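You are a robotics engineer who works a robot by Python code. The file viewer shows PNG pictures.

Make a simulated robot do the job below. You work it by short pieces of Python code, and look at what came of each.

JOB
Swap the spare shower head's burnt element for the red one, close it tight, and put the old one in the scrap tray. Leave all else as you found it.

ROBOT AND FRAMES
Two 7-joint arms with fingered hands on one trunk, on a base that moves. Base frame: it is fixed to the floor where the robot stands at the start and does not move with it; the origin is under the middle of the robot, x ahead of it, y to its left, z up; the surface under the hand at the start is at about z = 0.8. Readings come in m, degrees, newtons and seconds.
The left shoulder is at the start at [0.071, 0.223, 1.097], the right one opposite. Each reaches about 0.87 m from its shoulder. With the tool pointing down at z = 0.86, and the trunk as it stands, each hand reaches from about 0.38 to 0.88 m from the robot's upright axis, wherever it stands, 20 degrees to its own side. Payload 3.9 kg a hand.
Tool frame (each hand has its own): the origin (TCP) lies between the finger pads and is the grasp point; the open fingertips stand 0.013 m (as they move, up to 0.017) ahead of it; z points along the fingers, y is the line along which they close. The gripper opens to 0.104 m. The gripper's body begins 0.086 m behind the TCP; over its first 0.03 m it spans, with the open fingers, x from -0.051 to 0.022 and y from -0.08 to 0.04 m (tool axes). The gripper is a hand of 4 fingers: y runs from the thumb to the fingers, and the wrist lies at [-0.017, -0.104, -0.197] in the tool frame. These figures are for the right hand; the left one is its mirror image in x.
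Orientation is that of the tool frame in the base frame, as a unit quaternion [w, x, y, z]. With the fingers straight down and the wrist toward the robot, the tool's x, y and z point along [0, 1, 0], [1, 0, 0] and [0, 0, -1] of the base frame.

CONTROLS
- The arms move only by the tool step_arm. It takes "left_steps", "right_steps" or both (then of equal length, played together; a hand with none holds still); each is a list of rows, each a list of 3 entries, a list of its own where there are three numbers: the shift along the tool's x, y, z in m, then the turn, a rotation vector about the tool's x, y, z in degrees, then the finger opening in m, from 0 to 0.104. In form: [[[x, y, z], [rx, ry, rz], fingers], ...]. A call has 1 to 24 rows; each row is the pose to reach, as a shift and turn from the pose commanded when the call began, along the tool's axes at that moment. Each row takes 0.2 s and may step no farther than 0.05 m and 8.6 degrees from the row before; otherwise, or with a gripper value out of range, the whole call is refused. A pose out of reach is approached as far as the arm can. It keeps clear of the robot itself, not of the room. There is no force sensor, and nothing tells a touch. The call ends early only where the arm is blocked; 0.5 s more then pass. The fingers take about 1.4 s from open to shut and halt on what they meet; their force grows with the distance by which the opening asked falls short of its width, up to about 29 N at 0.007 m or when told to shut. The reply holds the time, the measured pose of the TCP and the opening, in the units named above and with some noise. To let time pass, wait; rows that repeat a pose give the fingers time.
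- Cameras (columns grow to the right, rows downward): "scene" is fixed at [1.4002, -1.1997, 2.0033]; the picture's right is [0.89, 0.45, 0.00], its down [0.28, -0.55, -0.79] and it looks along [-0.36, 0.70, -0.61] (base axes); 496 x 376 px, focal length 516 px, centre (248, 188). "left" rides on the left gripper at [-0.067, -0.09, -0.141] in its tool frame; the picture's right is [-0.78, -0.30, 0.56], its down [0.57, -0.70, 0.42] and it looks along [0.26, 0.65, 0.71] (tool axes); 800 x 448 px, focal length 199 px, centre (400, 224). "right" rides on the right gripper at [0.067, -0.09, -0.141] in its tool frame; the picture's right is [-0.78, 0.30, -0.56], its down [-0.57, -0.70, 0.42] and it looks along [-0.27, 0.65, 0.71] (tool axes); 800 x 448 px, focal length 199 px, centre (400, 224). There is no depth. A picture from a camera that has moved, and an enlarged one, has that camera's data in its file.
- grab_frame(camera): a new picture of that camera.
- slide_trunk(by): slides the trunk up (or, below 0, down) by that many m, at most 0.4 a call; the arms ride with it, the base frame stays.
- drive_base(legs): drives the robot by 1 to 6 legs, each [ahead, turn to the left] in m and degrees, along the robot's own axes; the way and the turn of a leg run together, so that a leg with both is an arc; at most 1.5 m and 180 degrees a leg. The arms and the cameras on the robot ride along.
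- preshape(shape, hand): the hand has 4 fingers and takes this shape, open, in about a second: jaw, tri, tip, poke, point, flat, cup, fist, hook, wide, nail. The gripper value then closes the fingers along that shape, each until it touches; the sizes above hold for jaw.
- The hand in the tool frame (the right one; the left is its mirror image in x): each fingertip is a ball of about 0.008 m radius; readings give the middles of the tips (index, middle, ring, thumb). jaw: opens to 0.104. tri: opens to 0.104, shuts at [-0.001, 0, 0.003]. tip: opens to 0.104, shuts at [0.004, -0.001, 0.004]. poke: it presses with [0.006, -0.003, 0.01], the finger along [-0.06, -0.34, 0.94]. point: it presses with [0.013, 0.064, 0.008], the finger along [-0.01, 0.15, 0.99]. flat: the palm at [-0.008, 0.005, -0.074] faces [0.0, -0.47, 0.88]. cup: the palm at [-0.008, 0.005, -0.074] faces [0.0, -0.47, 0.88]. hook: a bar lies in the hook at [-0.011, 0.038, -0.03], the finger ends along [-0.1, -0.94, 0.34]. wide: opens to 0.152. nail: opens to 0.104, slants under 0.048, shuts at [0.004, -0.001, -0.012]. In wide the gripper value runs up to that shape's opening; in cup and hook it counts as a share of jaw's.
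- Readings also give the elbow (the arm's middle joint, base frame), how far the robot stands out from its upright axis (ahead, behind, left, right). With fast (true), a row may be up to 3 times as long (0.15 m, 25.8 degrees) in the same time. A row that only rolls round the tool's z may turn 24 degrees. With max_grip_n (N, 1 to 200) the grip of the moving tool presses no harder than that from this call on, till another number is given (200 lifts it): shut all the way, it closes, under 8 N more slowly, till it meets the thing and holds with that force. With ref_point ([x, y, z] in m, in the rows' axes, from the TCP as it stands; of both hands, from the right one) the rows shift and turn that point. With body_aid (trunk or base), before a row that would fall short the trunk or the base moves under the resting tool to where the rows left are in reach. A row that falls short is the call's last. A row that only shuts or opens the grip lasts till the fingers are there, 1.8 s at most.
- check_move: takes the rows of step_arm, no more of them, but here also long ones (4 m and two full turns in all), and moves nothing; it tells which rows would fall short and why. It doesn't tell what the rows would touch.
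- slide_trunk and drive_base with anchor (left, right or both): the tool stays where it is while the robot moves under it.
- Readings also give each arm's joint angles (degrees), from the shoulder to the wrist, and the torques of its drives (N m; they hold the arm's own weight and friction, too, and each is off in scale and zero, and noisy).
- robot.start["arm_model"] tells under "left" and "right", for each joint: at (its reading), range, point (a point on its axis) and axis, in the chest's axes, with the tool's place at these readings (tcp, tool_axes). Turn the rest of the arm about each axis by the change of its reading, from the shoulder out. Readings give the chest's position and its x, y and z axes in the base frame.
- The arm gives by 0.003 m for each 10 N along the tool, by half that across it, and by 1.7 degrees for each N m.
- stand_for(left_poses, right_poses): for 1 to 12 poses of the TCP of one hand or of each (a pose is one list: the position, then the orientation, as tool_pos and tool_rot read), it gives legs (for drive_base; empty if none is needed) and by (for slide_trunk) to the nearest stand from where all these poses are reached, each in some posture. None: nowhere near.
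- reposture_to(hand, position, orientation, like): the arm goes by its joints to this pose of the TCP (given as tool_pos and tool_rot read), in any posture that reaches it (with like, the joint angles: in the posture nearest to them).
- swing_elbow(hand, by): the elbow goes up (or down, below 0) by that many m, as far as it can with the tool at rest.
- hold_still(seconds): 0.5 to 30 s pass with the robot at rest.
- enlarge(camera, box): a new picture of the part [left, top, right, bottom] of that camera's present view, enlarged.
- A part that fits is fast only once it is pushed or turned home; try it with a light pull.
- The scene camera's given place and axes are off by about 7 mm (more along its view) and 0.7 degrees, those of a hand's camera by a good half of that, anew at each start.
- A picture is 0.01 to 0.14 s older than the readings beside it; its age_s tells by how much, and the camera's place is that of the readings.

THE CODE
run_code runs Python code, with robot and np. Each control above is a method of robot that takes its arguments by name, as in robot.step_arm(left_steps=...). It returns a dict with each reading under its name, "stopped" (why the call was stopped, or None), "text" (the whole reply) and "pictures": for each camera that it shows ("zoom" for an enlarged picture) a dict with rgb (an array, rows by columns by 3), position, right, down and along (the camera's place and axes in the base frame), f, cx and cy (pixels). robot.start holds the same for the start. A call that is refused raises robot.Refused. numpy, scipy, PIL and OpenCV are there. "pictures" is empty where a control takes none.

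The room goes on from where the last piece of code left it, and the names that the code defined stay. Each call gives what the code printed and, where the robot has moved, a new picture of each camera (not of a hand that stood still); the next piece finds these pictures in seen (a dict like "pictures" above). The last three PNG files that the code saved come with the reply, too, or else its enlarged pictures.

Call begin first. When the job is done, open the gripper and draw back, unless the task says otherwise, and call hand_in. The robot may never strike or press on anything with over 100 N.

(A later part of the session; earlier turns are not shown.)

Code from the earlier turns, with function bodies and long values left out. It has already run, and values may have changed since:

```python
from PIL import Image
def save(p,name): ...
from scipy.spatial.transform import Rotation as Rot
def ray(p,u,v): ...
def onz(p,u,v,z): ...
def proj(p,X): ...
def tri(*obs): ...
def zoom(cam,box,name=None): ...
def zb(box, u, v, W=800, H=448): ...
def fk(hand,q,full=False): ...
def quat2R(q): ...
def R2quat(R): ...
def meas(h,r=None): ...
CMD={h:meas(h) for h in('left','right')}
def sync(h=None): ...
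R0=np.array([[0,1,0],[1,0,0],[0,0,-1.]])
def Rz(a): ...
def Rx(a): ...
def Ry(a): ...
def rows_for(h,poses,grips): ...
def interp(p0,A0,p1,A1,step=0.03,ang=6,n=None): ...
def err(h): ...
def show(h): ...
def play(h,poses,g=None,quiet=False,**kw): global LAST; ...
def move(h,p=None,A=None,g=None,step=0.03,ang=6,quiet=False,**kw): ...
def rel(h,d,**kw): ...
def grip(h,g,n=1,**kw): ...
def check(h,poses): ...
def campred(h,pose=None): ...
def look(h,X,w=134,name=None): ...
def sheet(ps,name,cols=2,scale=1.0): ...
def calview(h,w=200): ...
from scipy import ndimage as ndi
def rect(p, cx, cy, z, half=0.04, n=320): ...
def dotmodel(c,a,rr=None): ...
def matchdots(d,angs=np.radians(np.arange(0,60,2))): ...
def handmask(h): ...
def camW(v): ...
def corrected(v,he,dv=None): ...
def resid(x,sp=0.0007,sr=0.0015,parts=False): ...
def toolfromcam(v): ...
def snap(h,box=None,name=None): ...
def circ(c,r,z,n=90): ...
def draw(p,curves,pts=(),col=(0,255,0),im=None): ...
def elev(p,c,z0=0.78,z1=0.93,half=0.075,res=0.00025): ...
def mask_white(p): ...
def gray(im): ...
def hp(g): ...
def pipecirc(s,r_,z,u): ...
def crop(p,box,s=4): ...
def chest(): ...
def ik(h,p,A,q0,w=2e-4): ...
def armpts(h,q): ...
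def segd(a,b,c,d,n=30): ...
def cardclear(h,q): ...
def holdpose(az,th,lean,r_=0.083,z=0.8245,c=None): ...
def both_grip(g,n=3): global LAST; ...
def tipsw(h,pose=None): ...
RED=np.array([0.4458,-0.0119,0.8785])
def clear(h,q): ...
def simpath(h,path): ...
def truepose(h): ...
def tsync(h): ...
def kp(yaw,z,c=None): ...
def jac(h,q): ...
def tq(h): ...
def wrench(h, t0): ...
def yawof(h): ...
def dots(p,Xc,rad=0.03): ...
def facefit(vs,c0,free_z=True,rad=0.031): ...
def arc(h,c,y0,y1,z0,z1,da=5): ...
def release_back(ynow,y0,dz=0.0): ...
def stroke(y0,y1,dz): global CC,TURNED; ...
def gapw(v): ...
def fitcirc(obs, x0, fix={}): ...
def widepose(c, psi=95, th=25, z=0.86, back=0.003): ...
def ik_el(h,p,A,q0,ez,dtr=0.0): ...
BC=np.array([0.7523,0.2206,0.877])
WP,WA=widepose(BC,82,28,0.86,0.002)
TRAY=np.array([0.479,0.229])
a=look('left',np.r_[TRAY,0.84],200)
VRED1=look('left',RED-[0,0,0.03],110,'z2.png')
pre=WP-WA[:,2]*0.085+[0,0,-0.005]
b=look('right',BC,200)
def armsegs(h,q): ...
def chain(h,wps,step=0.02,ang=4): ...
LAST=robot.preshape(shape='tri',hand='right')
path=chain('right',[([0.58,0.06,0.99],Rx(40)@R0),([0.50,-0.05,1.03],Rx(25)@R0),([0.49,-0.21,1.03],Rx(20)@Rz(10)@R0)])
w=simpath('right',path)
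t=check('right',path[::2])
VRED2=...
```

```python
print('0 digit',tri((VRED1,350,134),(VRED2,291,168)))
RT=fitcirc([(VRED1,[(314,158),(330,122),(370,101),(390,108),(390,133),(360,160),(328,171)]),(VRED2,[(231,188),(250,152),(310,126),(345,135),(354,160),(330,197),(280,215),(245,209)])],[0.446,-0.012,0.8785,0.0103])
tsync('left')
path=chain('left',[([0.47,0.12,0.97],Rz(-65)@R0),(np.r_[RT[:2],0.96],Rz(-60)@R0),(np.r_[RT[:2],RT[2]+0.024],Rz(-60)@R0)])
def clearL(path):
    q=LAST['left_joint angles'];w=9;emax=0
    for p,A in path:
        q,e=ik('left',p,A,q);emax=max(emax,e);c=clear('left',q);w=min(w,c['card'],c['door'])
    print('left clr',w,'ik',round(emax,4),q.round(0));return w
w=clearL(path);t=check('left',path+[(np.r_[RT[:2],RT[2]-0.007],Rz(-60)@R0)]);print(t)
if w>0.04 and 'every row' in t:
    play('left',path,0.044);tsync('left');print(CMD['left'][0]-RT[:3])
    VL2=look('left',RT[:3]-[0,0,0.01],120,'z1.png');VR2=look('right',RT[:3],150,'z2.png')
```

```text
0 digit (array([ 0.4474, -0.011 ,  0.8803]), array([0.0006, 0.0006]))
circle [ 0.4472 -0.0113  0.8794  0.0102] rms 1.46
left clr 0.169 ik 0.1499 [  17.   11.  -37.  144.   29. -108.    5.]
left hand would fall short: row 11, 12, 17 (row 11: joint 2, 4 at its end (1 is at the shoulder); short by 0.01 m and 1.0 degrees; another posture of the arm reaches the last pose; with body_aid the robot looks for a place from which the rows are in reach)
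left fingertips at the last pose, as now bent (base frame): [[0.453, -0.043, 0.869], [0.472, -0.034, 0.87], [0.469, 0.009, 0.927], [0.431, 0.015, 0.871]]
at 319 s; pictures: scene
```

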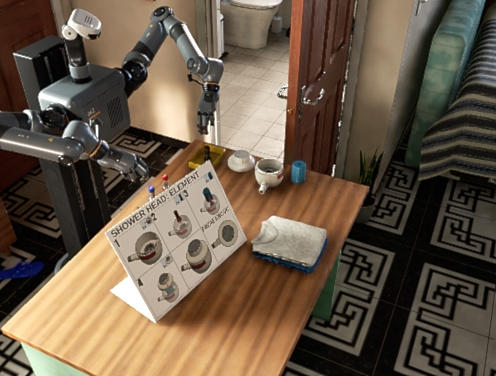

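```python
for yaw in (-75,-85,-95):
    path=chain('left',[([0.55,0.17,0.98],Rz(-65)@R0),([0.53,0.04,0.97],Rz((yaw-65)/2)@R0),(np.r_[RT[:2],0.95],Rz(yaw)@R0),(np.r_[RT[:2],RT[2]+0.024],Rz(yaw)@R0)],0.025,5)
    print(yaw,len(path));w=clearL(path+[(np.r_[RT[:2],RT[2]-0.007],Rz(yaw)@R0)]);print(check('left',path+[(np.r_[RT[:2],RT[2]-0.007],Rz(yaw)@R0)]))
```

```text
-75 16
left clr 0.119 ik 0.0016 [ 27.  38. -40. 143.  55. -85.   5.]
every row is in reach
left fingertips at the last pose, as now bent (base frame): [[0.445, -0.044, 0.869], [0.465, -0.039, 0.87], [0.474, 0.003, 0.927], [0.439, 0.018, 0.871]]
-85 16
left clr 0.121 ik 0.0 [ 57.  63. -62. 142.  76. -55.   5.]
every row is in reach
left fingertips at the last pose, as now bent (base frame): [[0.439, -0.043, 0.869], [0.46, -0.042, 0.87], [0.476, -0.002, 0.927], [0.444, 0.019, 0.871]]
-95 16
left clr 0.124 ik 0.0 [ 58.  62. -60. 139.  86. -57. -10.]
every row is in reach
left fingertips at the last pose, as now bent (base frame): [[0.434, -0.041, 0.869], [0.455, -0.044, 0.87], [0.477, -0.008, 0.927], [0.45, 0.019, 0.871]]
at 319 s; pictures: scene
```

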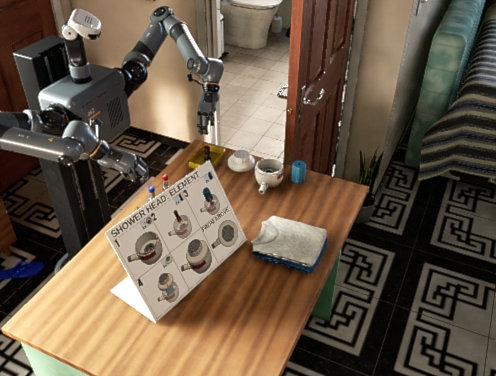

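```python
yaw=-95
play('left',path,0.044);tsync('left');print(CMD['left'][0]-RT[:3],LAST['left_elbow'])
VL2=look('left',RT[:3]-[0,0,0.01],120,'z1.png');VR2=look('right',RT[:3],170,'z2.png')
```

```text
left pos [ 0.4482 -0.0138  0.904 ] err mm [ 1.  -2.5  0.6] deg [-0.1  0.  -0.3] grip 0.0447 q [58.7, 61.0, -54.8, 138.9, 90.6, -60.4, -9.3] t 323.2
[ 0.0016 -0.003   0.0248] [0.3677, 0.4249, 1.067]
at 323 s; pictures: scene, left, z1.png, z2.png
```

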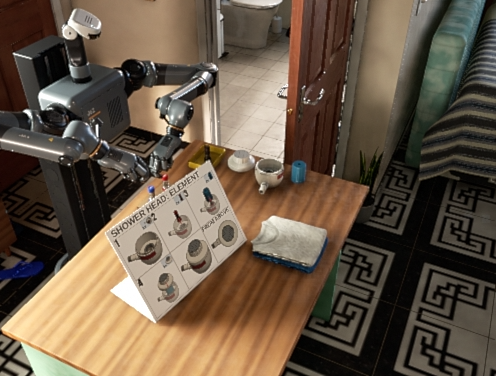

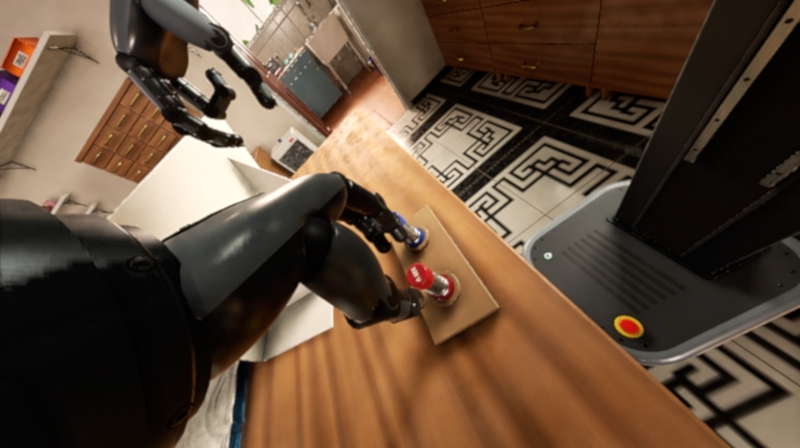

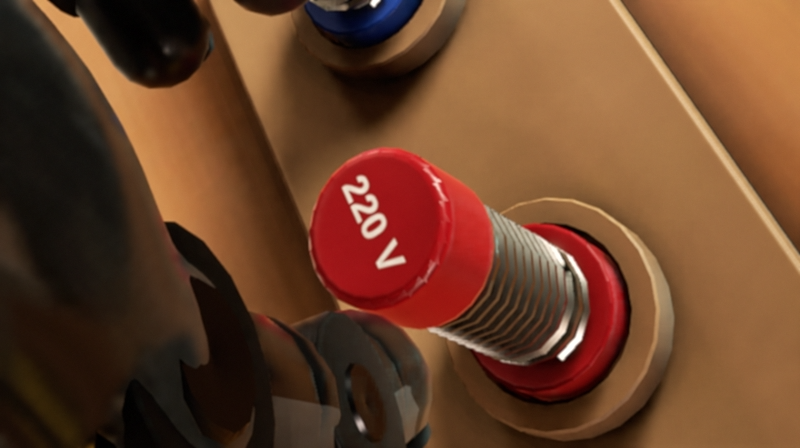

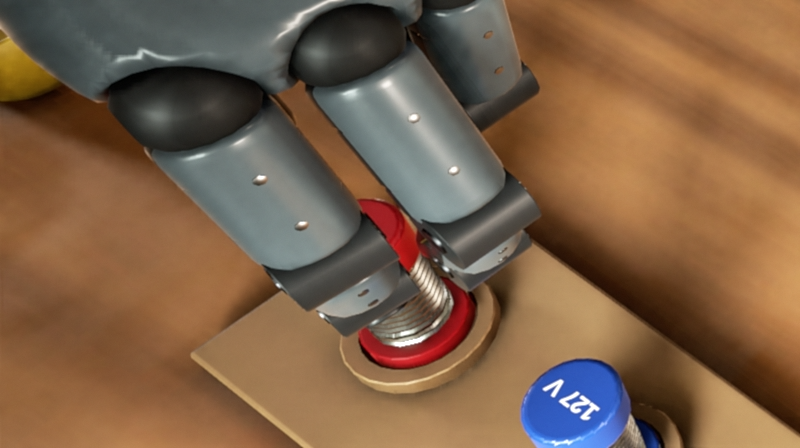

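```python
def intool(v,X):
    p,A=v['ctool'];return A.T@(np.array(X[:3])-p)
RT2=fitcirc([(VL2,[(312,235),(335,178),(385,150),(424,170),(441,225),(420,280),(370,301),(328,280)])],RT,{2:RT[2],3:0.0103})
RB=fitcirc([(VL2,[(545,198),(610,215),(652,275),(659,330),(630,400),(570,431),(500,410)])],[RT[0],RT[1],0.815,0.019],{2:0.8155})
print('in tool',intool(VL2,RT2))
p,A=VL2['ctool'];CMD['left']=(p,A)
Aw=Rz(-95)@R0
tgt=np.r_[RT2[:2],RT[2]-0.0062]-Aw@np.array([0.001,0.001,0])
move('left',tgt+[0,0,0.012],Aw,step=0.006)
VL3=look('left',RT[:3]-[0,0,0.01],120,'z1.png');print(VL3['ctool'][0]-tgt)
```

```text
circle [ 0.4479 -0.012   0.8794  0.0103] rms 1.29
circle [ 0.4483 -0.0134  0.8155  0.0197] rms 2.26
in tool [-0.0014 -0.0025  0.025 ]
left pos [ 0.4454 -0.0083  0.8839] err mm [-1.6  2.6 -1.3] deg [-0.3  0.1  0.2] grip 0.0447 q [56.3, 61.6, -56.8, 139.6, 87.2, -58.8, -9.6] t 324.5
[-0.0009  0.0023  0.0118]
at 324 s; pictures: scene, left, z1.png
```

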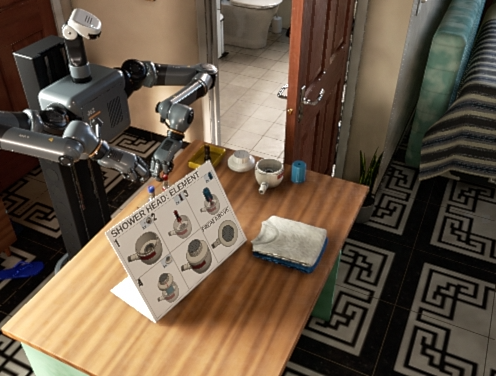

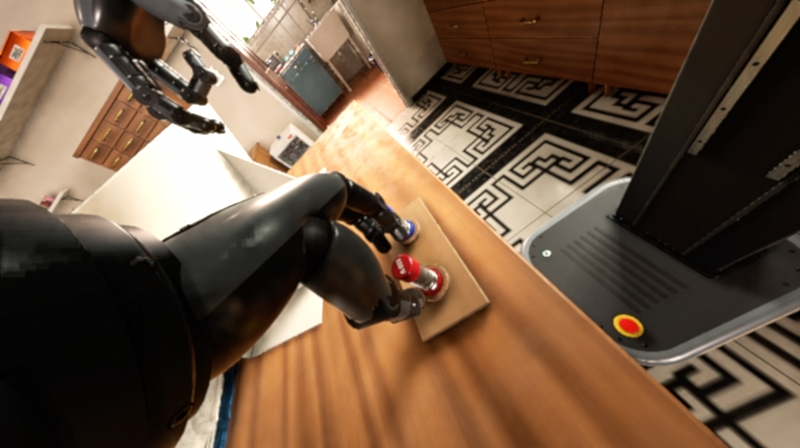

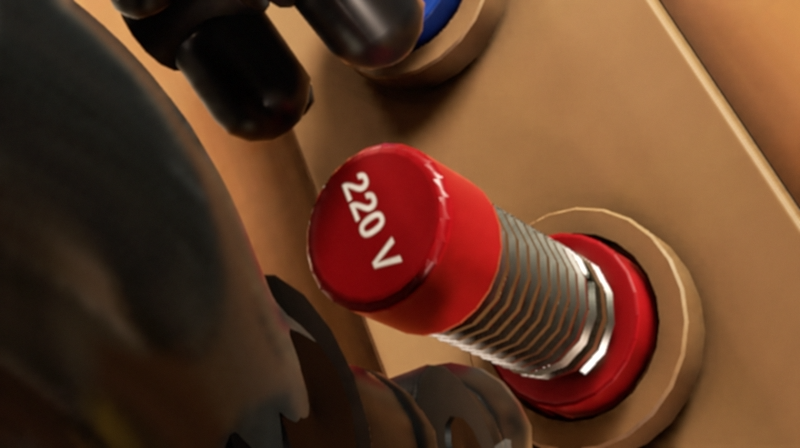

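```python
RT3=fitcirc([(VL3,[(310,235),(335,176),(385,145),(422,166),(439,222),(420,278),(370,305),(326,283)])],RT,{2:RT[2],3:0.0103})
o=intool(VL3,RT3);print(o)
d=Aw@(o-np.array([0.001,0.001,0.0062]));print(d)
rel('left',d*[0.8,0.7,1],step=0.005)
VL3=look('left',RT[:3]-[0,0,0.01],120,'z1.png');print(VL3['ctool'][0]-tgt)
```

```text
circle [ 0.4475 -0.0108  0.8794  0.0103] rms 2.38
[0.0016 0.002  0.0056]
[ 0.0005 -0.001   0.0006]
left pos [ 0.4457 -0.0084  0.8845] err mm [-1.7  3.3 -1.4] deg [-0.3  0.1  0.2] grip 0.0447 q [56.5, 61.5, -56.6, 139.5, 87.4, -58.9, -9.6] t 325.1
[-0.0007  0.0017  0.0122]
at 325 s; pictures: scene, z1.png
```

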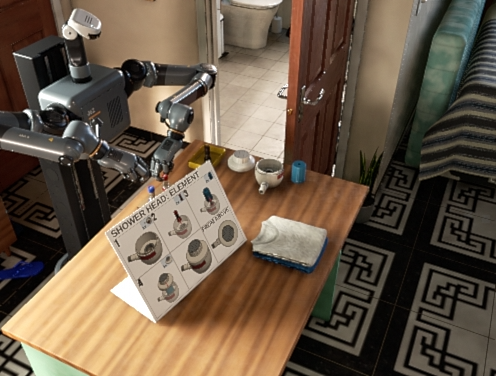

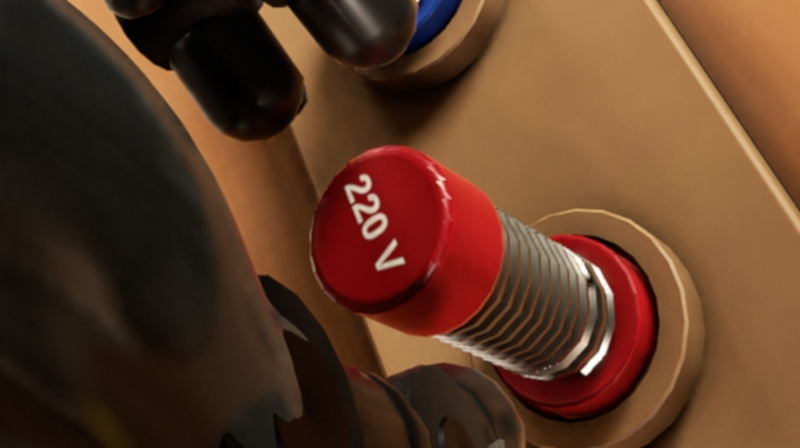

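```python
rel('left',[0,0,-0.012],step=0.005)
a=look('left',RT[:3]-[0,0,0.02],120);print(a['ctool'][0]-tgt)
play('left',[CMD['left']]*7,[0.036,0.031,0.027,0.024,0.021,0.018,0.014],max_grip_n=20)
grip('left',0.0,2);print(LAST['left_fingertips'])
b=look('left',RT[:3]-[0,0,0.02],120)
sheet([a,b],'z1.png')
```

```text
left pos [ 0.4452 -0.0096  0.8739] err mm [-2.2  2.1  0. ] deg [-0.3  0.1  0.2] grip 0.0447 q [55.3, 61.2, -58.0, 139.3, 85.4, -58.2, -9.9] t 326.2
[-0.0005  0.0022  0.0011]
left pos [ 0.4451 -0.0095  0.8739] err mm [-2.3  2.2  0. ] deg [-0.3  0.1  0.2] grip 0.0186 q [55.3, 61.2, -58.0, 139.3, 85.4, -58.2, -9.9] t 328.9
left pos [ 0.4451 -0.0095  0.8739] err mm [-2.3  2.2  0. ] deg [-0.3  0.1  0.2] grip 0.0185 q [55.3, 61.2, -58.0, 139.3, 85.4, -58.2, -9.9] t 329.4
[[-0.0074, 0.0149, 0.0026], [0.0107, 0.0175, 0.0032], [0.0303, -0.0052, -0.0641], [0.001, -0.013, 0.0019]]
at 329 s; pictures: scene, left, z1.png
```

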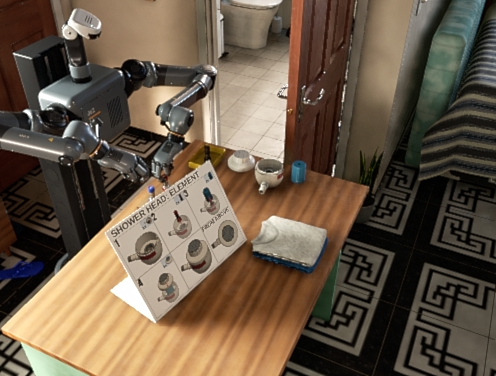

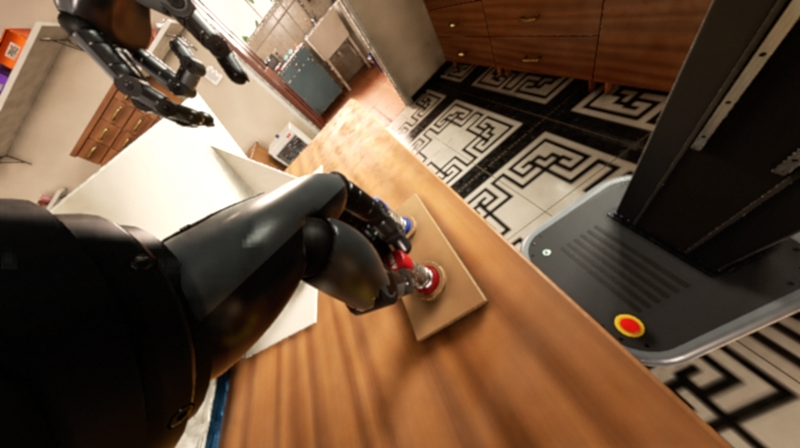

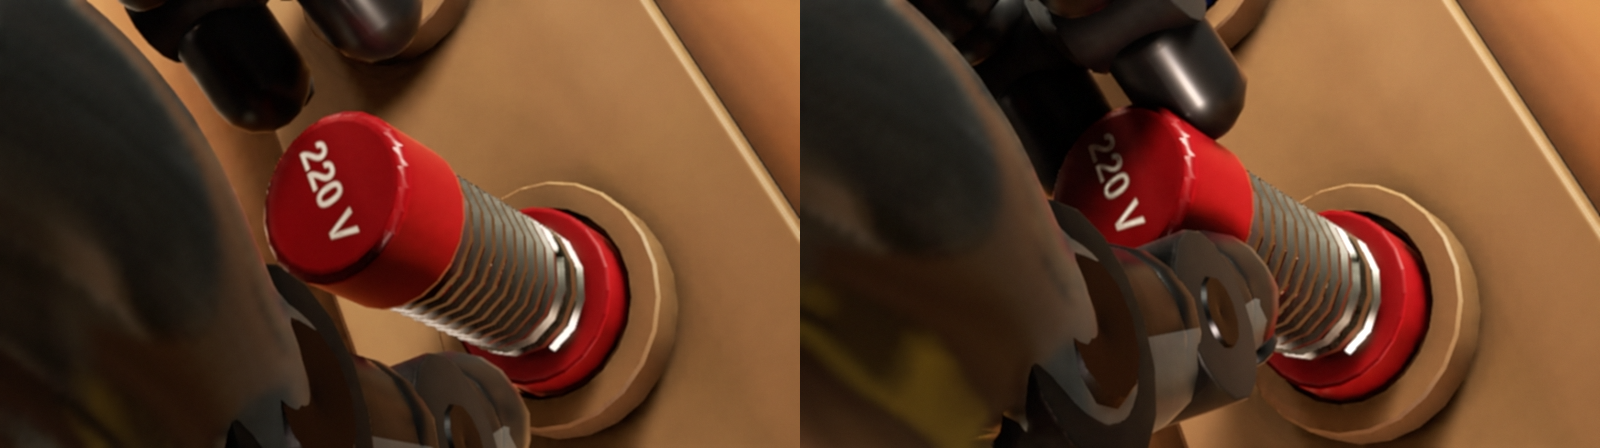

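```python
T0=tq('left')
rel('left',[0,0,0.008],step=0.002);print(wrench('left',T0)[:3].round(1))
a=look('left',CMD['left'][0]-[0,0,0.03],130);ar=look('right',CMD['left'][0]-[0,0,0.045],170)
rel('left',[0,0,0.012],step=0.003);print(wrench('left',T0)[:3].round(1))
b=look('left',CMD['left'][0]-[0,0,0.03],130);br=look('right',CMD['left'][0]-[0,0,0.045],170)
sheet([a,ar,b,br],'z1.png')
```

```text
left pos [ 0.4461 -0.01    0.8808] err mm [-1.3  1.7 -1.1] deg [-0.3  0.1  0.2] grip 0.0185 q [56.0, 61.4, -57.0, 139.4, 86.6, -58.7, -9.6] t 330.7
[0.6 1.1 0.8]
left pos [ 0.4459 -0.0085  0.894 ] err mm [-1.5  3.2  0.1] deg [-0.3  0.1  0.2] grip 0.0185 q [57.0, 61.8, -55.4, 139.7, 88.8, -59.6, -9.3] t 332.1
[1.6 0.7 1.2]
at 332 s; pictures: scene, left, z1.png
```

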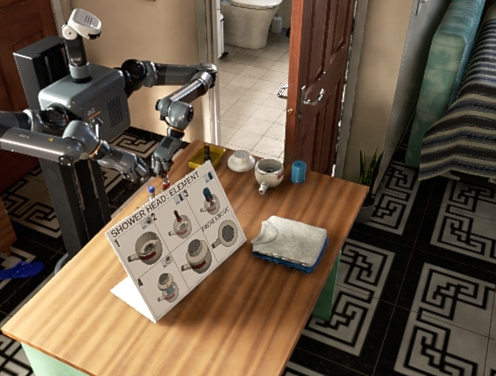

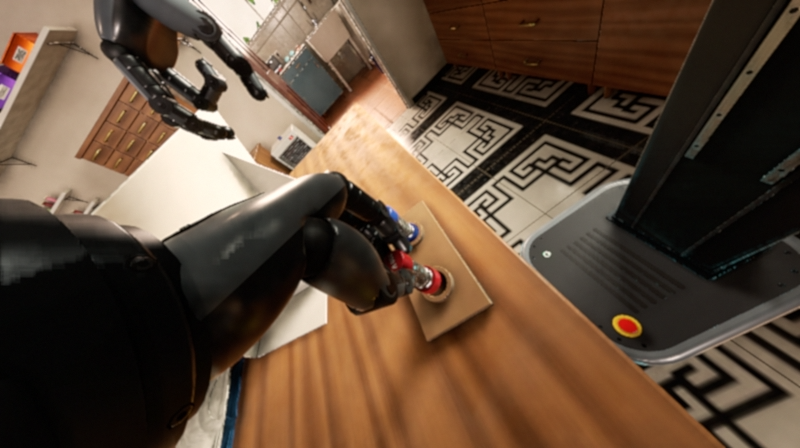

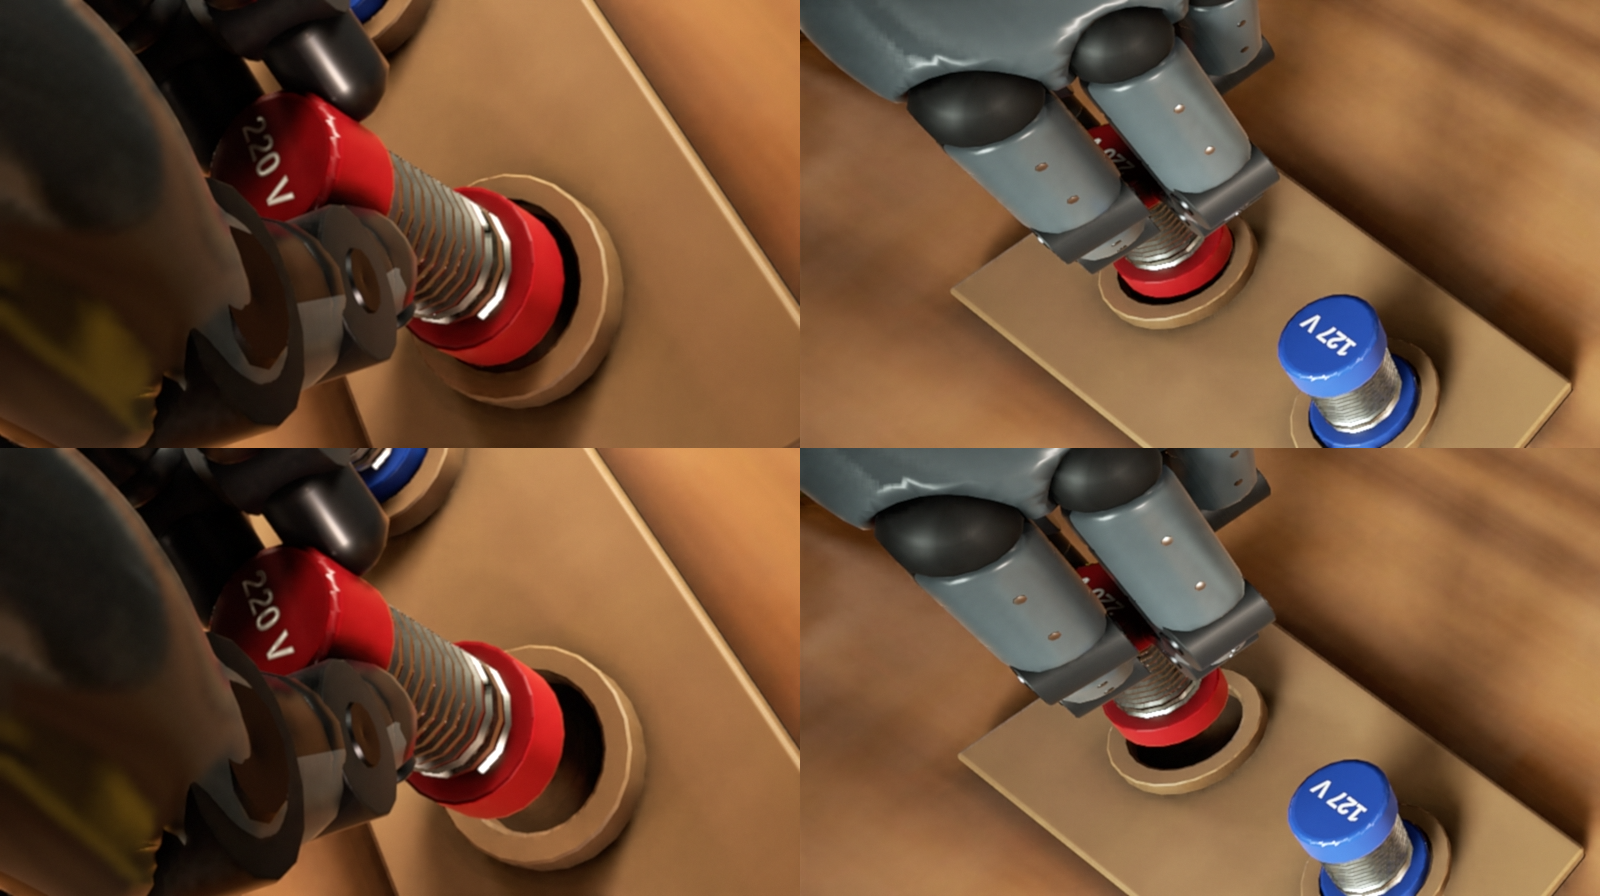

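```python
tsync('left')
path=chain('left',[(np.r_[RT[:2],0.96],Rz(-95)@R0),([0.53,0.04,0.98],Rz(-80)@R0),([0.56,0.17,0.99],Rz(-60)@R0),([0.66,0.29,1.0],Rz(-25)@R0)],0.02,4)
w=clearL(path);t=check('left',path[::2]);print(t)
if w>0.04 and 'every row' in t: play('left',path)
tsync('right')
path=chain('right',[([0.50,-0.05,1.03],Rx(25)@R0),([0.58,0.06,0.99],Rx(40)@R0),([0.69,0.12,0.93],WA)])
w=simpath('right',path);t=check('right',path[::2]);print(t)
if min(w.values())>0.04 and 'every row' in t:
    for i in range(0,len(path),6):
        if not play('right',path[i:i+6],quiet=True): break
        c=clear('right',LAST['right_joint angles']);print(c,LAST['right_elbow'],LAST['right_joint angles'])
        if min(c.values())<0.045: break
        if path[i+6:] and min(simpath('right',path[i+6:]).values())<0.045: break
```

```text
left clr 0.101 ik 0.0 [ 53.  92. -41. 116.  91. -59.  17.]
every row is in reach
left fingertips at the last pose, as now bent (base frame): [[0.669, 0.276, 0.998], [0.679, 0.292, 0.998], [0.666, 0.319, 1.065], [0.647, 0.295, 0.999]]
left pos [0.6583 0.2899 1.0007] err mm [-1.7 -0.1  0.7] deg [ 0.4 -0.3 -0.2] grip 0.0185 q [52.8, 92.4, -40.5, 116.4, 91.0, -59.4, 16.7] t 338.2
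right min clearance {'card': 0.064, 'door': 0.267, 'elems': 0.117} ik err 0.000 end q [  58.   42.  -55.   95. -140.   33.  -75.]
every row is in reach
right fingertips at the last pose, as now bent (base frame): [[0.703, 0.116, 0.943], [0.702, 0.106, 0.926], [0.659, 0.051, 0.94], [0.643, 0.118, 0.935]]
{'card': 0.089, 'door': 0.511, 'elems': 0.129} [0.2168, -0.4959, 1.1829] [57.6, 100.8, -35.7, 135.7, -86.9, 54.4, -114.8]
right min clearance {'card': 0.064, 'door': 0.267, 'elems': 0.113} ik err 0.000 end q [  56.   40.  -52.   95. -140.   34.  -78.]
{'card': 0.075, 'door': 0.414, 'elems': 0.119} [0.3394, -0.4479, 1.1284] [66.9, 72.5, -44.8, 128.7, -107.5, 65.3, -94.4]
right min clearance {'card': 0.064, 'door': 0.267, 'elems': 0.113} ik err 0.000 end q [  55.   40.  -52.   95. -139.   34.  -79.]
{'card': 0.073, 'door': 0.32, 'elems': 0.146} [0.3914, -0.4021, 1.0797] [64.9, 55.9, -52.0, 114.7, -121.8, 53.9, -87.9]
right min clearance {'card': 0.074, 'door': 0.267, 'elems': 0.114} ik err 0.000 end q [  55.   40.  -52.   95. -140.   34.  -78.]
{'card': 0.083, 'door': 0.266, 'elems': 0.114} [0.4018, -0.3486, 1.0016] [55.8, 40.2, -52.6, 95.4, -140.0, 33.9, -77.5]
at 345 s; pictures: scene, right, left
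```

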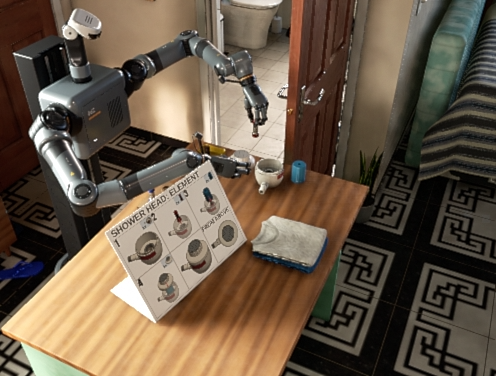

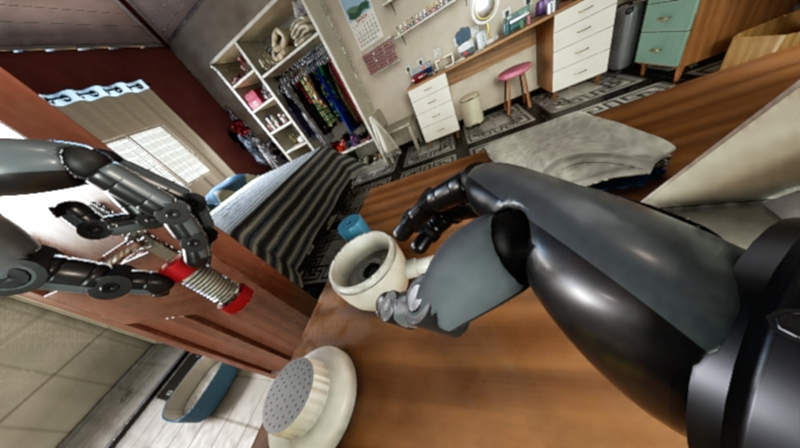

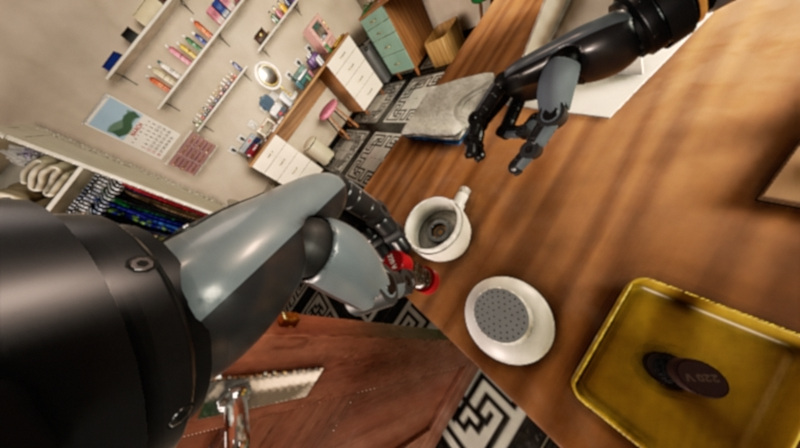

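```python
tsync('left');pl,Al=CMD['left']
VER=look('right',pl-[0,0,0.03],140,'z1.png');VEL=look('left',pl-[0,0,0.03],110,'z2.png')
VB=look('left',BC,130,'z3.png')
```

```text
at 345 s; pictures: z1.png, z2.png, z3.png
```

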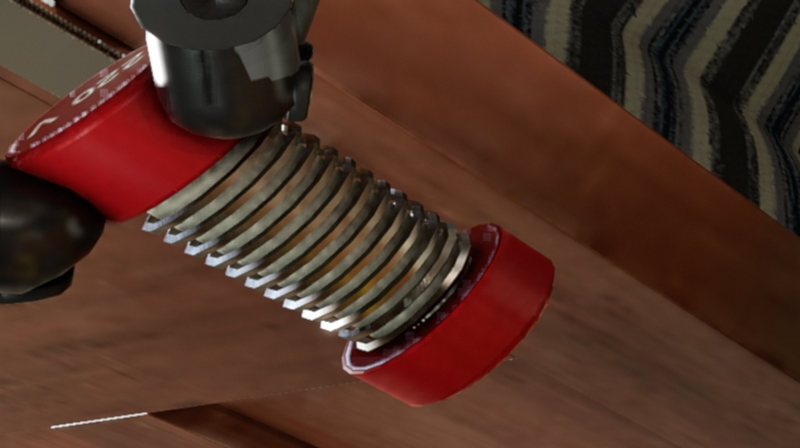

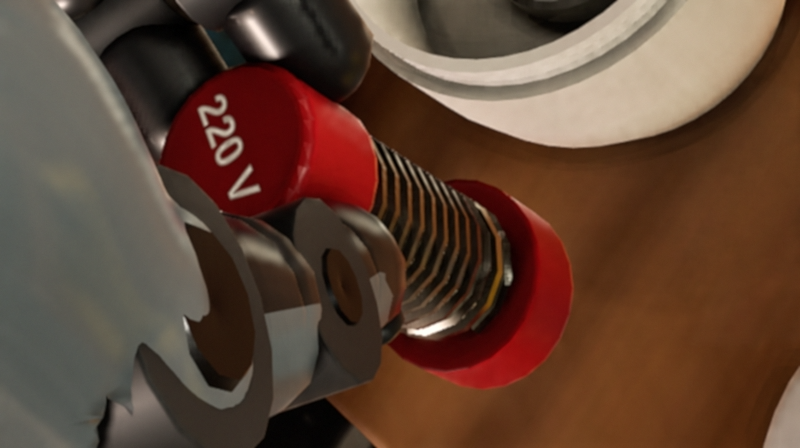

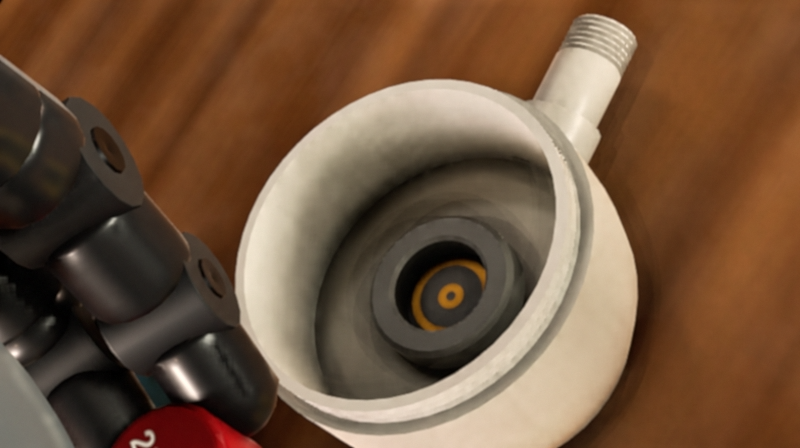

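```python
b0=fitcirc([(VER,[(415,406),(460,390),(510,352),(545,307),(554,268)]),(VEL,[(545,220),(568,265),(569,310),(548,355),(510,383),(475,387)])],[pl[0],pl[1],pl[2]-0.063,0.0135])
b1=fitcirc([(VER,[(342,362),(352,374),(400,357),(460,305),(498,250),(497,226)]),(VEL,[(470,180),(510,195),(533,240),(530,295),(505,345),(460,370),(420,365)])],[pl[0],pl[1],pl[2]-0.053,0.0135])
t1=fitcirc([(VER,[(8,157),(30,127),(90,80),(140,48),(140,75),(80,120),(30,150)]),(VEL,[(164,155),(185,100),(235,68),(280,80),(300,125),(292,180),(265,210)])],[pl[0],pl[1],pl[2]+0.005,0.0103])
t2=fitcirc([(VER,[(122,221),(170,195),(215,163),(236,143)]),(VEL,[(350,112),(373,145),(376,185),(370,208)])],[pl[0],pl[1],pl[2]-0.01,0.0115],{3:0.0115})
for x_ in (t1,t2,b1,b0): print(intool(VEL,x_)*1000)
print('0',tri((VEL,228,150),(VER,84,97)))
BC=np.r_[onz(VB,450,295,0.8343)[:2],0.877];print(BC)
LAST=robot.preshape(shape='wide',hand='right');grip('right',0.135,3);tsync('right')
WP,WA=widepose(BC,82,28,0.857,0.002);pre=WP-WA[:,2]*0.085+[0,0,-0.002]
path=chain('right',[(pre,WA),(WP,WA)],0.012);w=simpath('right',path)
```

```text
circle [0.6616 0.2926 0.9409 0.0137] rms 2.15
circle [0.6617 0.2922 0.953  0.0138] rms 2.71
circle [0.6629 0.2908 1.0078 0.0103] rms 2.42
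circle [0.663  0.2911 0.9928 0.0115] rms 0.67
[ 2.3141  3.4212 -6.1562]
[2.5184 3.3642 8.8855]
[ 2.5994  1.5985 48.6187]
[ 2.8015  1.3868 60.7097]
0 (array([0.6623, 0.2908, 1.0082]), array([0.0003, 0.0003]))
[0.7574 0.2242 0.877 ]
right pos [0.6884 0.1199 0.9289] err mm [-1.6 -0.1 -1.1] deg [-0.3 -0.1 -0.1] grip 0.135 q [55.7, 40.2, -52.5, 95.6, -140.2, 34.1, -77.4] t 347.8
right min clearance {'card': 0.071, 'door': 0.168, 'elems': 0.076} ik err 0.000 end q [  64.   15.  -60.   57. -139.   20.  -84.]
at 348 s; pictures: scene, right
```

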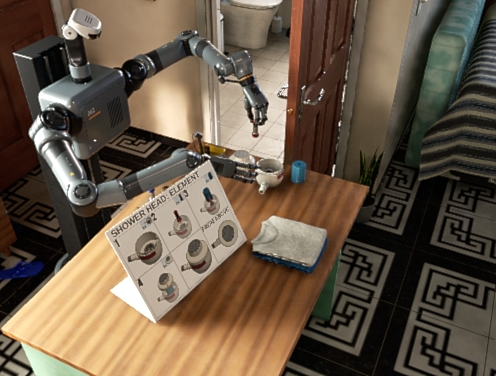

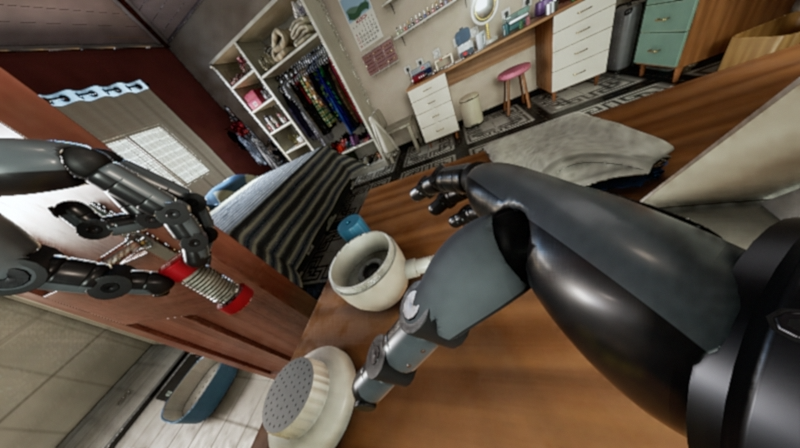

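```python
E_BOT=intool(VEL,b0);E_TOP=intool(VEL,t1)
n=len(path)
ok=play('right',path[:n-6]);print(clear('right',LAST['right_joint angles']),LAST['right_elbow'])
tsync('right')
if ok and min(clear('right',LAST['right_joint angles']).values())>0.05:
    move('right',WP,WA,step=0.008);print(clear('right',LAST['right_joint angles']),truepose('right')[0]-WP)
    play('right',[CMD['right']]*8,[0.128,0.122,0.117,0.112,0.108,0.104,0.10,0.095],max_grip_n=200)
    grip('right',0.0,2);print(LAST['right_fingertips'])
    VB=look('left',BC,130,'z1.png');VR2=snap('right',[320,210,440,330],'z2.png')
```

```text
right pos [0.7492 0.1663 0.8861] err mm [-0.2 -0.5  0.7] deg [-0.3 -0.  -0.1] grip 0.1353 q [62.2, 27.0, -58.9, 71.1, -135.9, 23.4, -84.2] t 350.0
{'card': 0.079, 'door': 0.221, 'elems': 0.11} [0.4279, -0.2803, 1.0019]
right pos [0.7576 0.2226 0.8566] err mm [ 0.4  0.1 -0.4] deg [ 0.4 -0.2  0.2] grip 0.1353 q [64.2, 15.4, -59.8, 57.4, -139.5, 19.0, -83.7] t 352.0
{'card': 0.104, 'door': 0.168, 'elems': 0.077} [ 0.0002 -0.0014  0.001 ]
right pos [0.7569 0.2195 0.8601] err mm [-0.3 -3.   3.1] deg [ 0.5 -0.8 -0. ] grip 0.0989 q [64.0, 15.6, -59.4, 57.7, -140.5, 19.1, -83.5] t 355.4
right pos [0.7561 0.2204 0.8589] err mm [-1.1 -2.1  1.9] deg [ 0.5 -0.8 -0. ] grip 0.0988 q [63.9, 15.5, -59.3, 57.8, -140.7, 19.1, -83.4] t 356.0
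[[0.0124, 0.0597, 0.0019], [-0.011, 0.0615, 0.0027], [-0.0346, 0.0561, 0.0008], [-0.0002, -0.0527, 0.0029]]
at 356 s; pictures: scene, right, z1.png, z2.png
```

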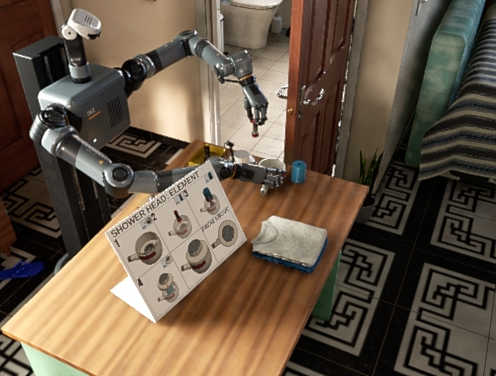

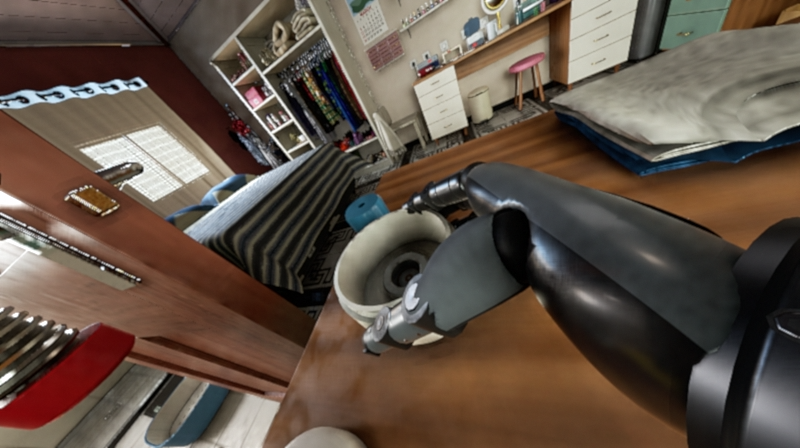

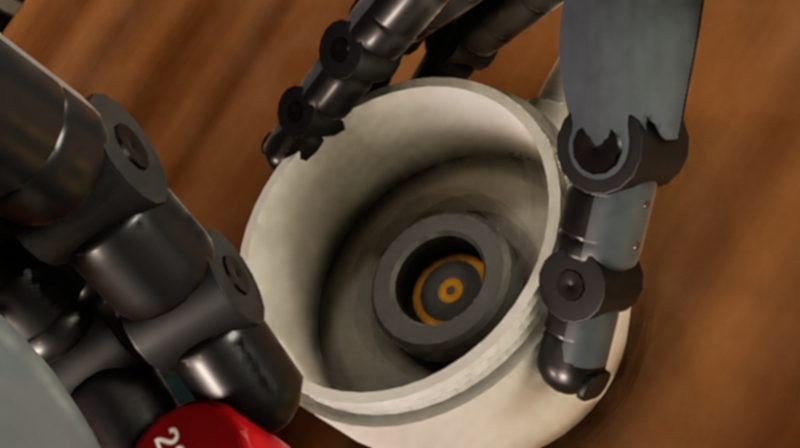

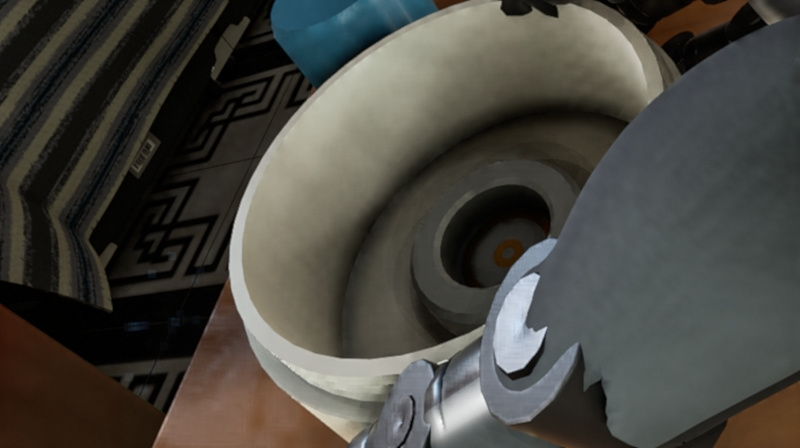

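```python
def snapedge(v,pts,C,rng=5,ch=None):
    rgb=np.asarray(v['rgb']).astype(float);G=[ndi.gaussian_filter(rgb[...,k],1.0) for k in range(3)]
    uv=proj(v,C);out=[]
    for p in pts:
        i=np.argmin(np.linalg.norm(uv[:-1]-p,axis=1));t=uv[i+1]-uv[i-1 if i else -2];t/=np.linalg.norm(t);n=np.array([-t[1],t[0]])
        s=np.arange(-rng,rng+.01,0.25);g=0
        for G_ in G:
            pr=np.mean([ndi.map_coordinates(G_,((np.array(p)+k*t+s[:,None]*n)-0.5)[:,::-1].T,order=1) for k in(-2,-1,0,1,2)],0)
            g=g+np.gradient(pr)**2
        out.append(np.array(p)+s[np.argmax(g)]*n)
    return out
def fitc(obs,x0,fix={},rng=5):
    import io,contextlib
    with contextlib.redirect_stdout(io.StringIO()): y=fitcirc(obs,x0,fix)
    C=circ(y,y[3],y[2],720)
    return fitcirc([(v,snapedge(v,p,C,rng)) for v,p in obs],y,fix)
print('contact',tri((VB,450,290),(VR2,508,253)))
SKI=fitc([(VB,[(397,290),(403,262),(425,241),(455,236),(478,250),(484,278),(470,308),(440,325),(412,319)]),(VR2,[(441,255),(450,220),(480,194),(515,185),(543,196),(550,220),(490,287),(455,280)])],[0.757,0.224,0.844,0.0143])
RIMI=fitc([(VB,[(254,250),(275,185),(400,92),(450,85),(505,102),(540,150),(545,230),(515,300),(450,365),(380,390),(320,385)]),(VR2,[(243,255),(262,175),(320,95),(400,32),(465,8),(600,15),(640,60),(270,325),(330,354),(400,354)])],[0.757,0.224,0.877,0.0458],rng=4)
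sheet([draw(v,[circ(SKI,SKI[3],SKI[2]),circ(RIMI,RIMI[3],RIMI[2])]) for v in (VB,VR2)],'z1.png')
```

```text
contact (array([0.7618, 0.2266, 0.8384]), array([0.0006, 0.0006]))
circle [0.7617 0.2265 0.8464 0.0139] rms 2.03
circle [0.7617 0.2264 0.8784 0.0459] rms 2.06
at 356 s; pictures: z1.png
```

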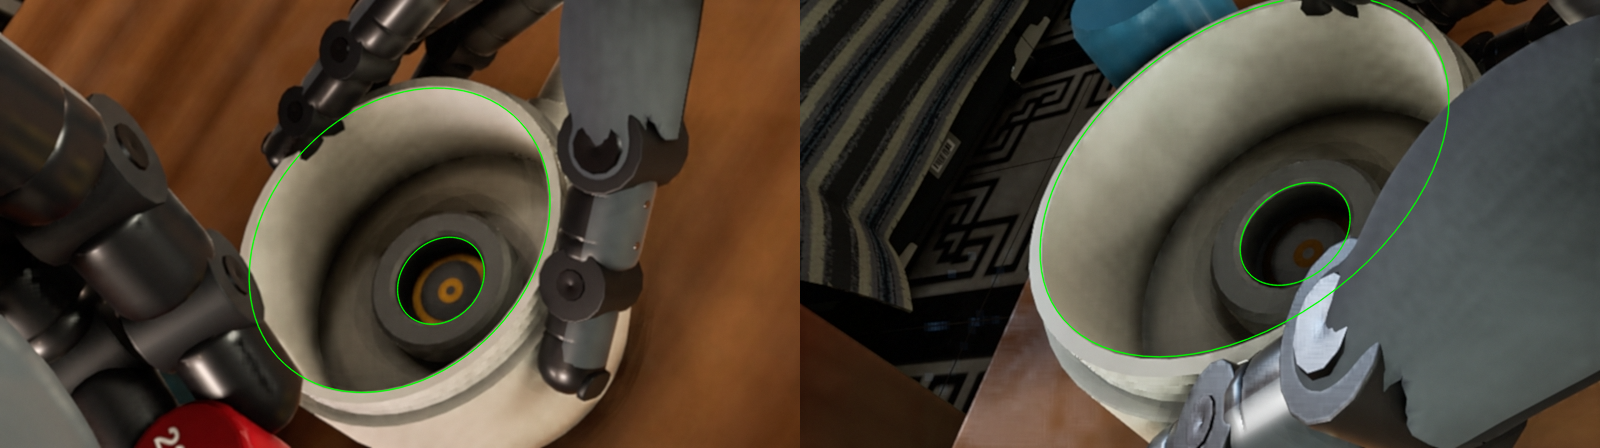

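```python
def alignR(yaw,ax_tool,ax_world=np.array([0,0,-1.])):
    A=Rz(yaw)@R0;a=A@ax_tool/np.linalg.norm(ax_tool);r=np.cross(a,ax_world)
    return Rot.from_rotvec(r/np.linalg.norm(r)*np.arcsin(np.linalg.norm(r))).as_matrix()@A
AI=alignR(-20,E_BOT-E_TOP)
def tcp_for(b,A=None): return np.array(b)-(AI if A is None else A)@E_BOT
SK=SKI[:3].copy()
tsync('left')
path=chain('left',[(tcp_for(np.r_[0.71,0.27,0.94]),AI),(tcp_for(np.r_[SK[:2],0.93]),AI),(tcp_for(np.r_[SK[:2],0.885]),AI)],0.012)
w=clearL(path)
play('left',path);tsync('left');print(CMD['left'][0]+CMD['left'][1]@E_BOT)
move('left',tcp_for(np.r_[SK[:2],0.857]),AI,step=0.006)
pt,At=truepose('left');print(pt+At@E_BOT)
VL2=look('left',SK+[0,0,0.008],90,'z1.png');VR2=look('right',SK+[0,0,0.015],100,'z2.png')
```

```text
left clr 0.095 ik 0.0 [ 61.  68. -52.  99.  71. -60.  26.]
left pos [0.7601 0.2263 0.9434] err mm [ 2.2  0.9 -2.3] deg [-0.1  0.2  0.2] grip 0.0181 q [60.5, 67.2, -51.7, 98.2, 71.0, -59.7, 26.0] t 359.5
[0.7633 0.2273 0.8829]
left pos [0.7578 0.2251 0.9172] err mm [-0.1 -0.3 -0.5] deg [-0.1  0.2  0.2] grip 0.0166 q [58.0, 66.7, -52.6, 98.8, 68.4, -57.3, 27.0] t 361.0
[0.7605 0.2264 0.8568]
at 361 s; pictures: scene, left, z1.png, z2.png
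```

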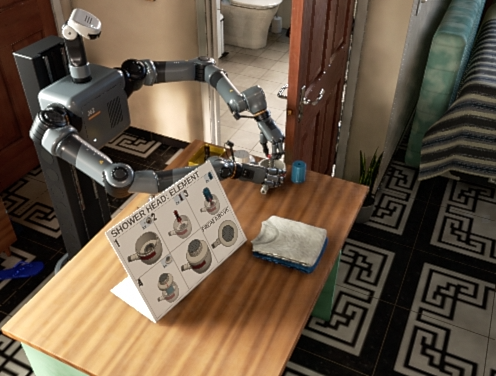

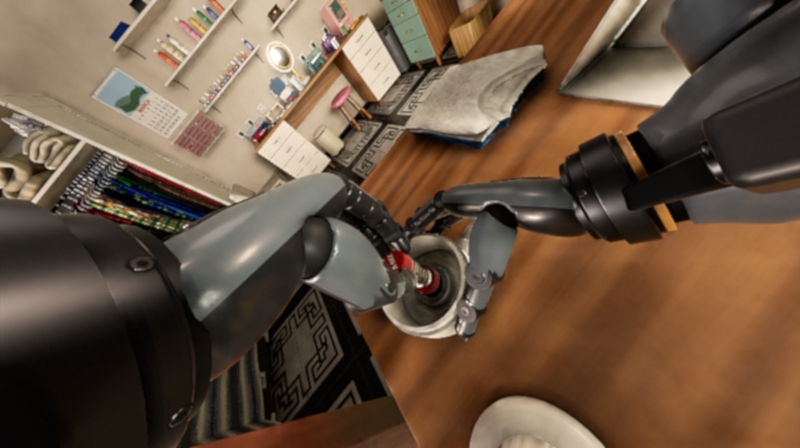

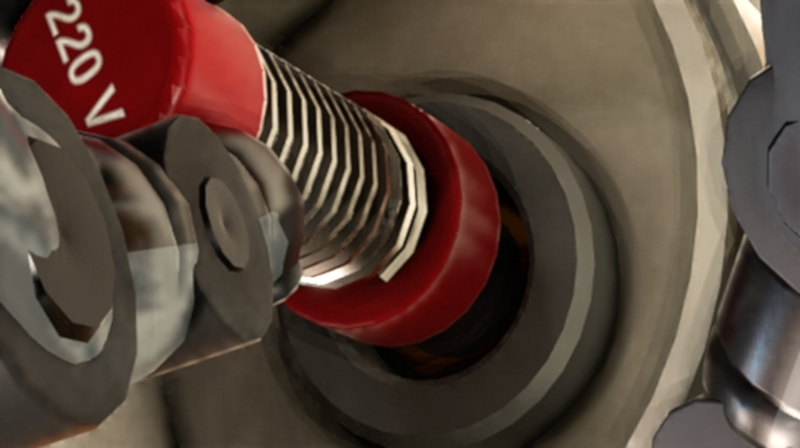

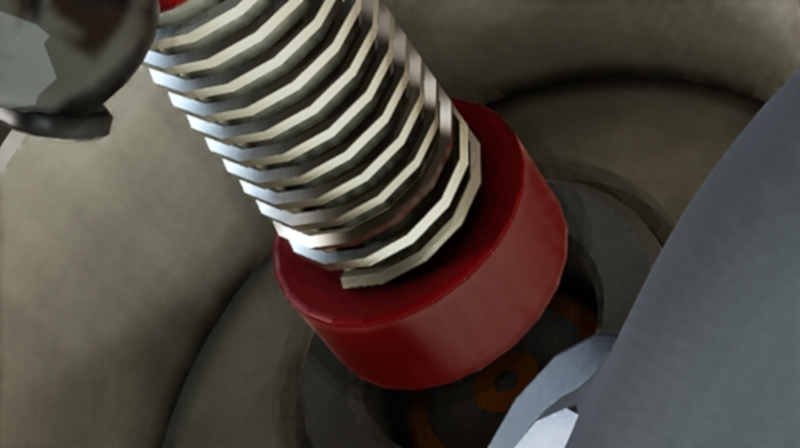

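```python
def bright(v,g=0.5):
    o=dict(v);o['rgb']=(255*(np.asarray(v['rgb'])/255.)**g).astype(np.uint8);return o
bb=fitc([(VL2,[(470,150),(494,200),(498,245),(480,295),(445,332),(400,346),(370,344)]),(VR2,[(355,374),(390,389),(440,387),(500,355),(550,300),(567,245)])],np.r_[SK[:2],0.857,0.0137],{3:0.0137})
mm=fitc([(bright(VL2),[(500,182),(522,215),(529,260),(515,320),(480,362),(440,379),(400,375)]),(bright(VR2),[(580,252),(598,285),(598,320),(362,430)])],np.r_[SK,0.014],{3:0.014},rng=8)
print((bb-mm)*1000)
Image.fromarray(draw(bright(VL2),[circ(bb,bb[3],bb[2]),circ(mm,mm[3],mm[2])])).save('z1.png')
Image.fromarray(draw(bright(VR2),[circ(bb,bb[3],bb[2]),circ(mm,mm[3],mm[2])])).save('z2.png')
```

```text
circle [0.7609 0.2262 0.8577 0.0137] rms 0.51
circle [0.7615 0.2283 0.8459 0.014 ] rms 4.76
[-0.5648 -2.0874 11.7541 -0.3   ]
at 361 s; pictures: z1.png, z2.png
```

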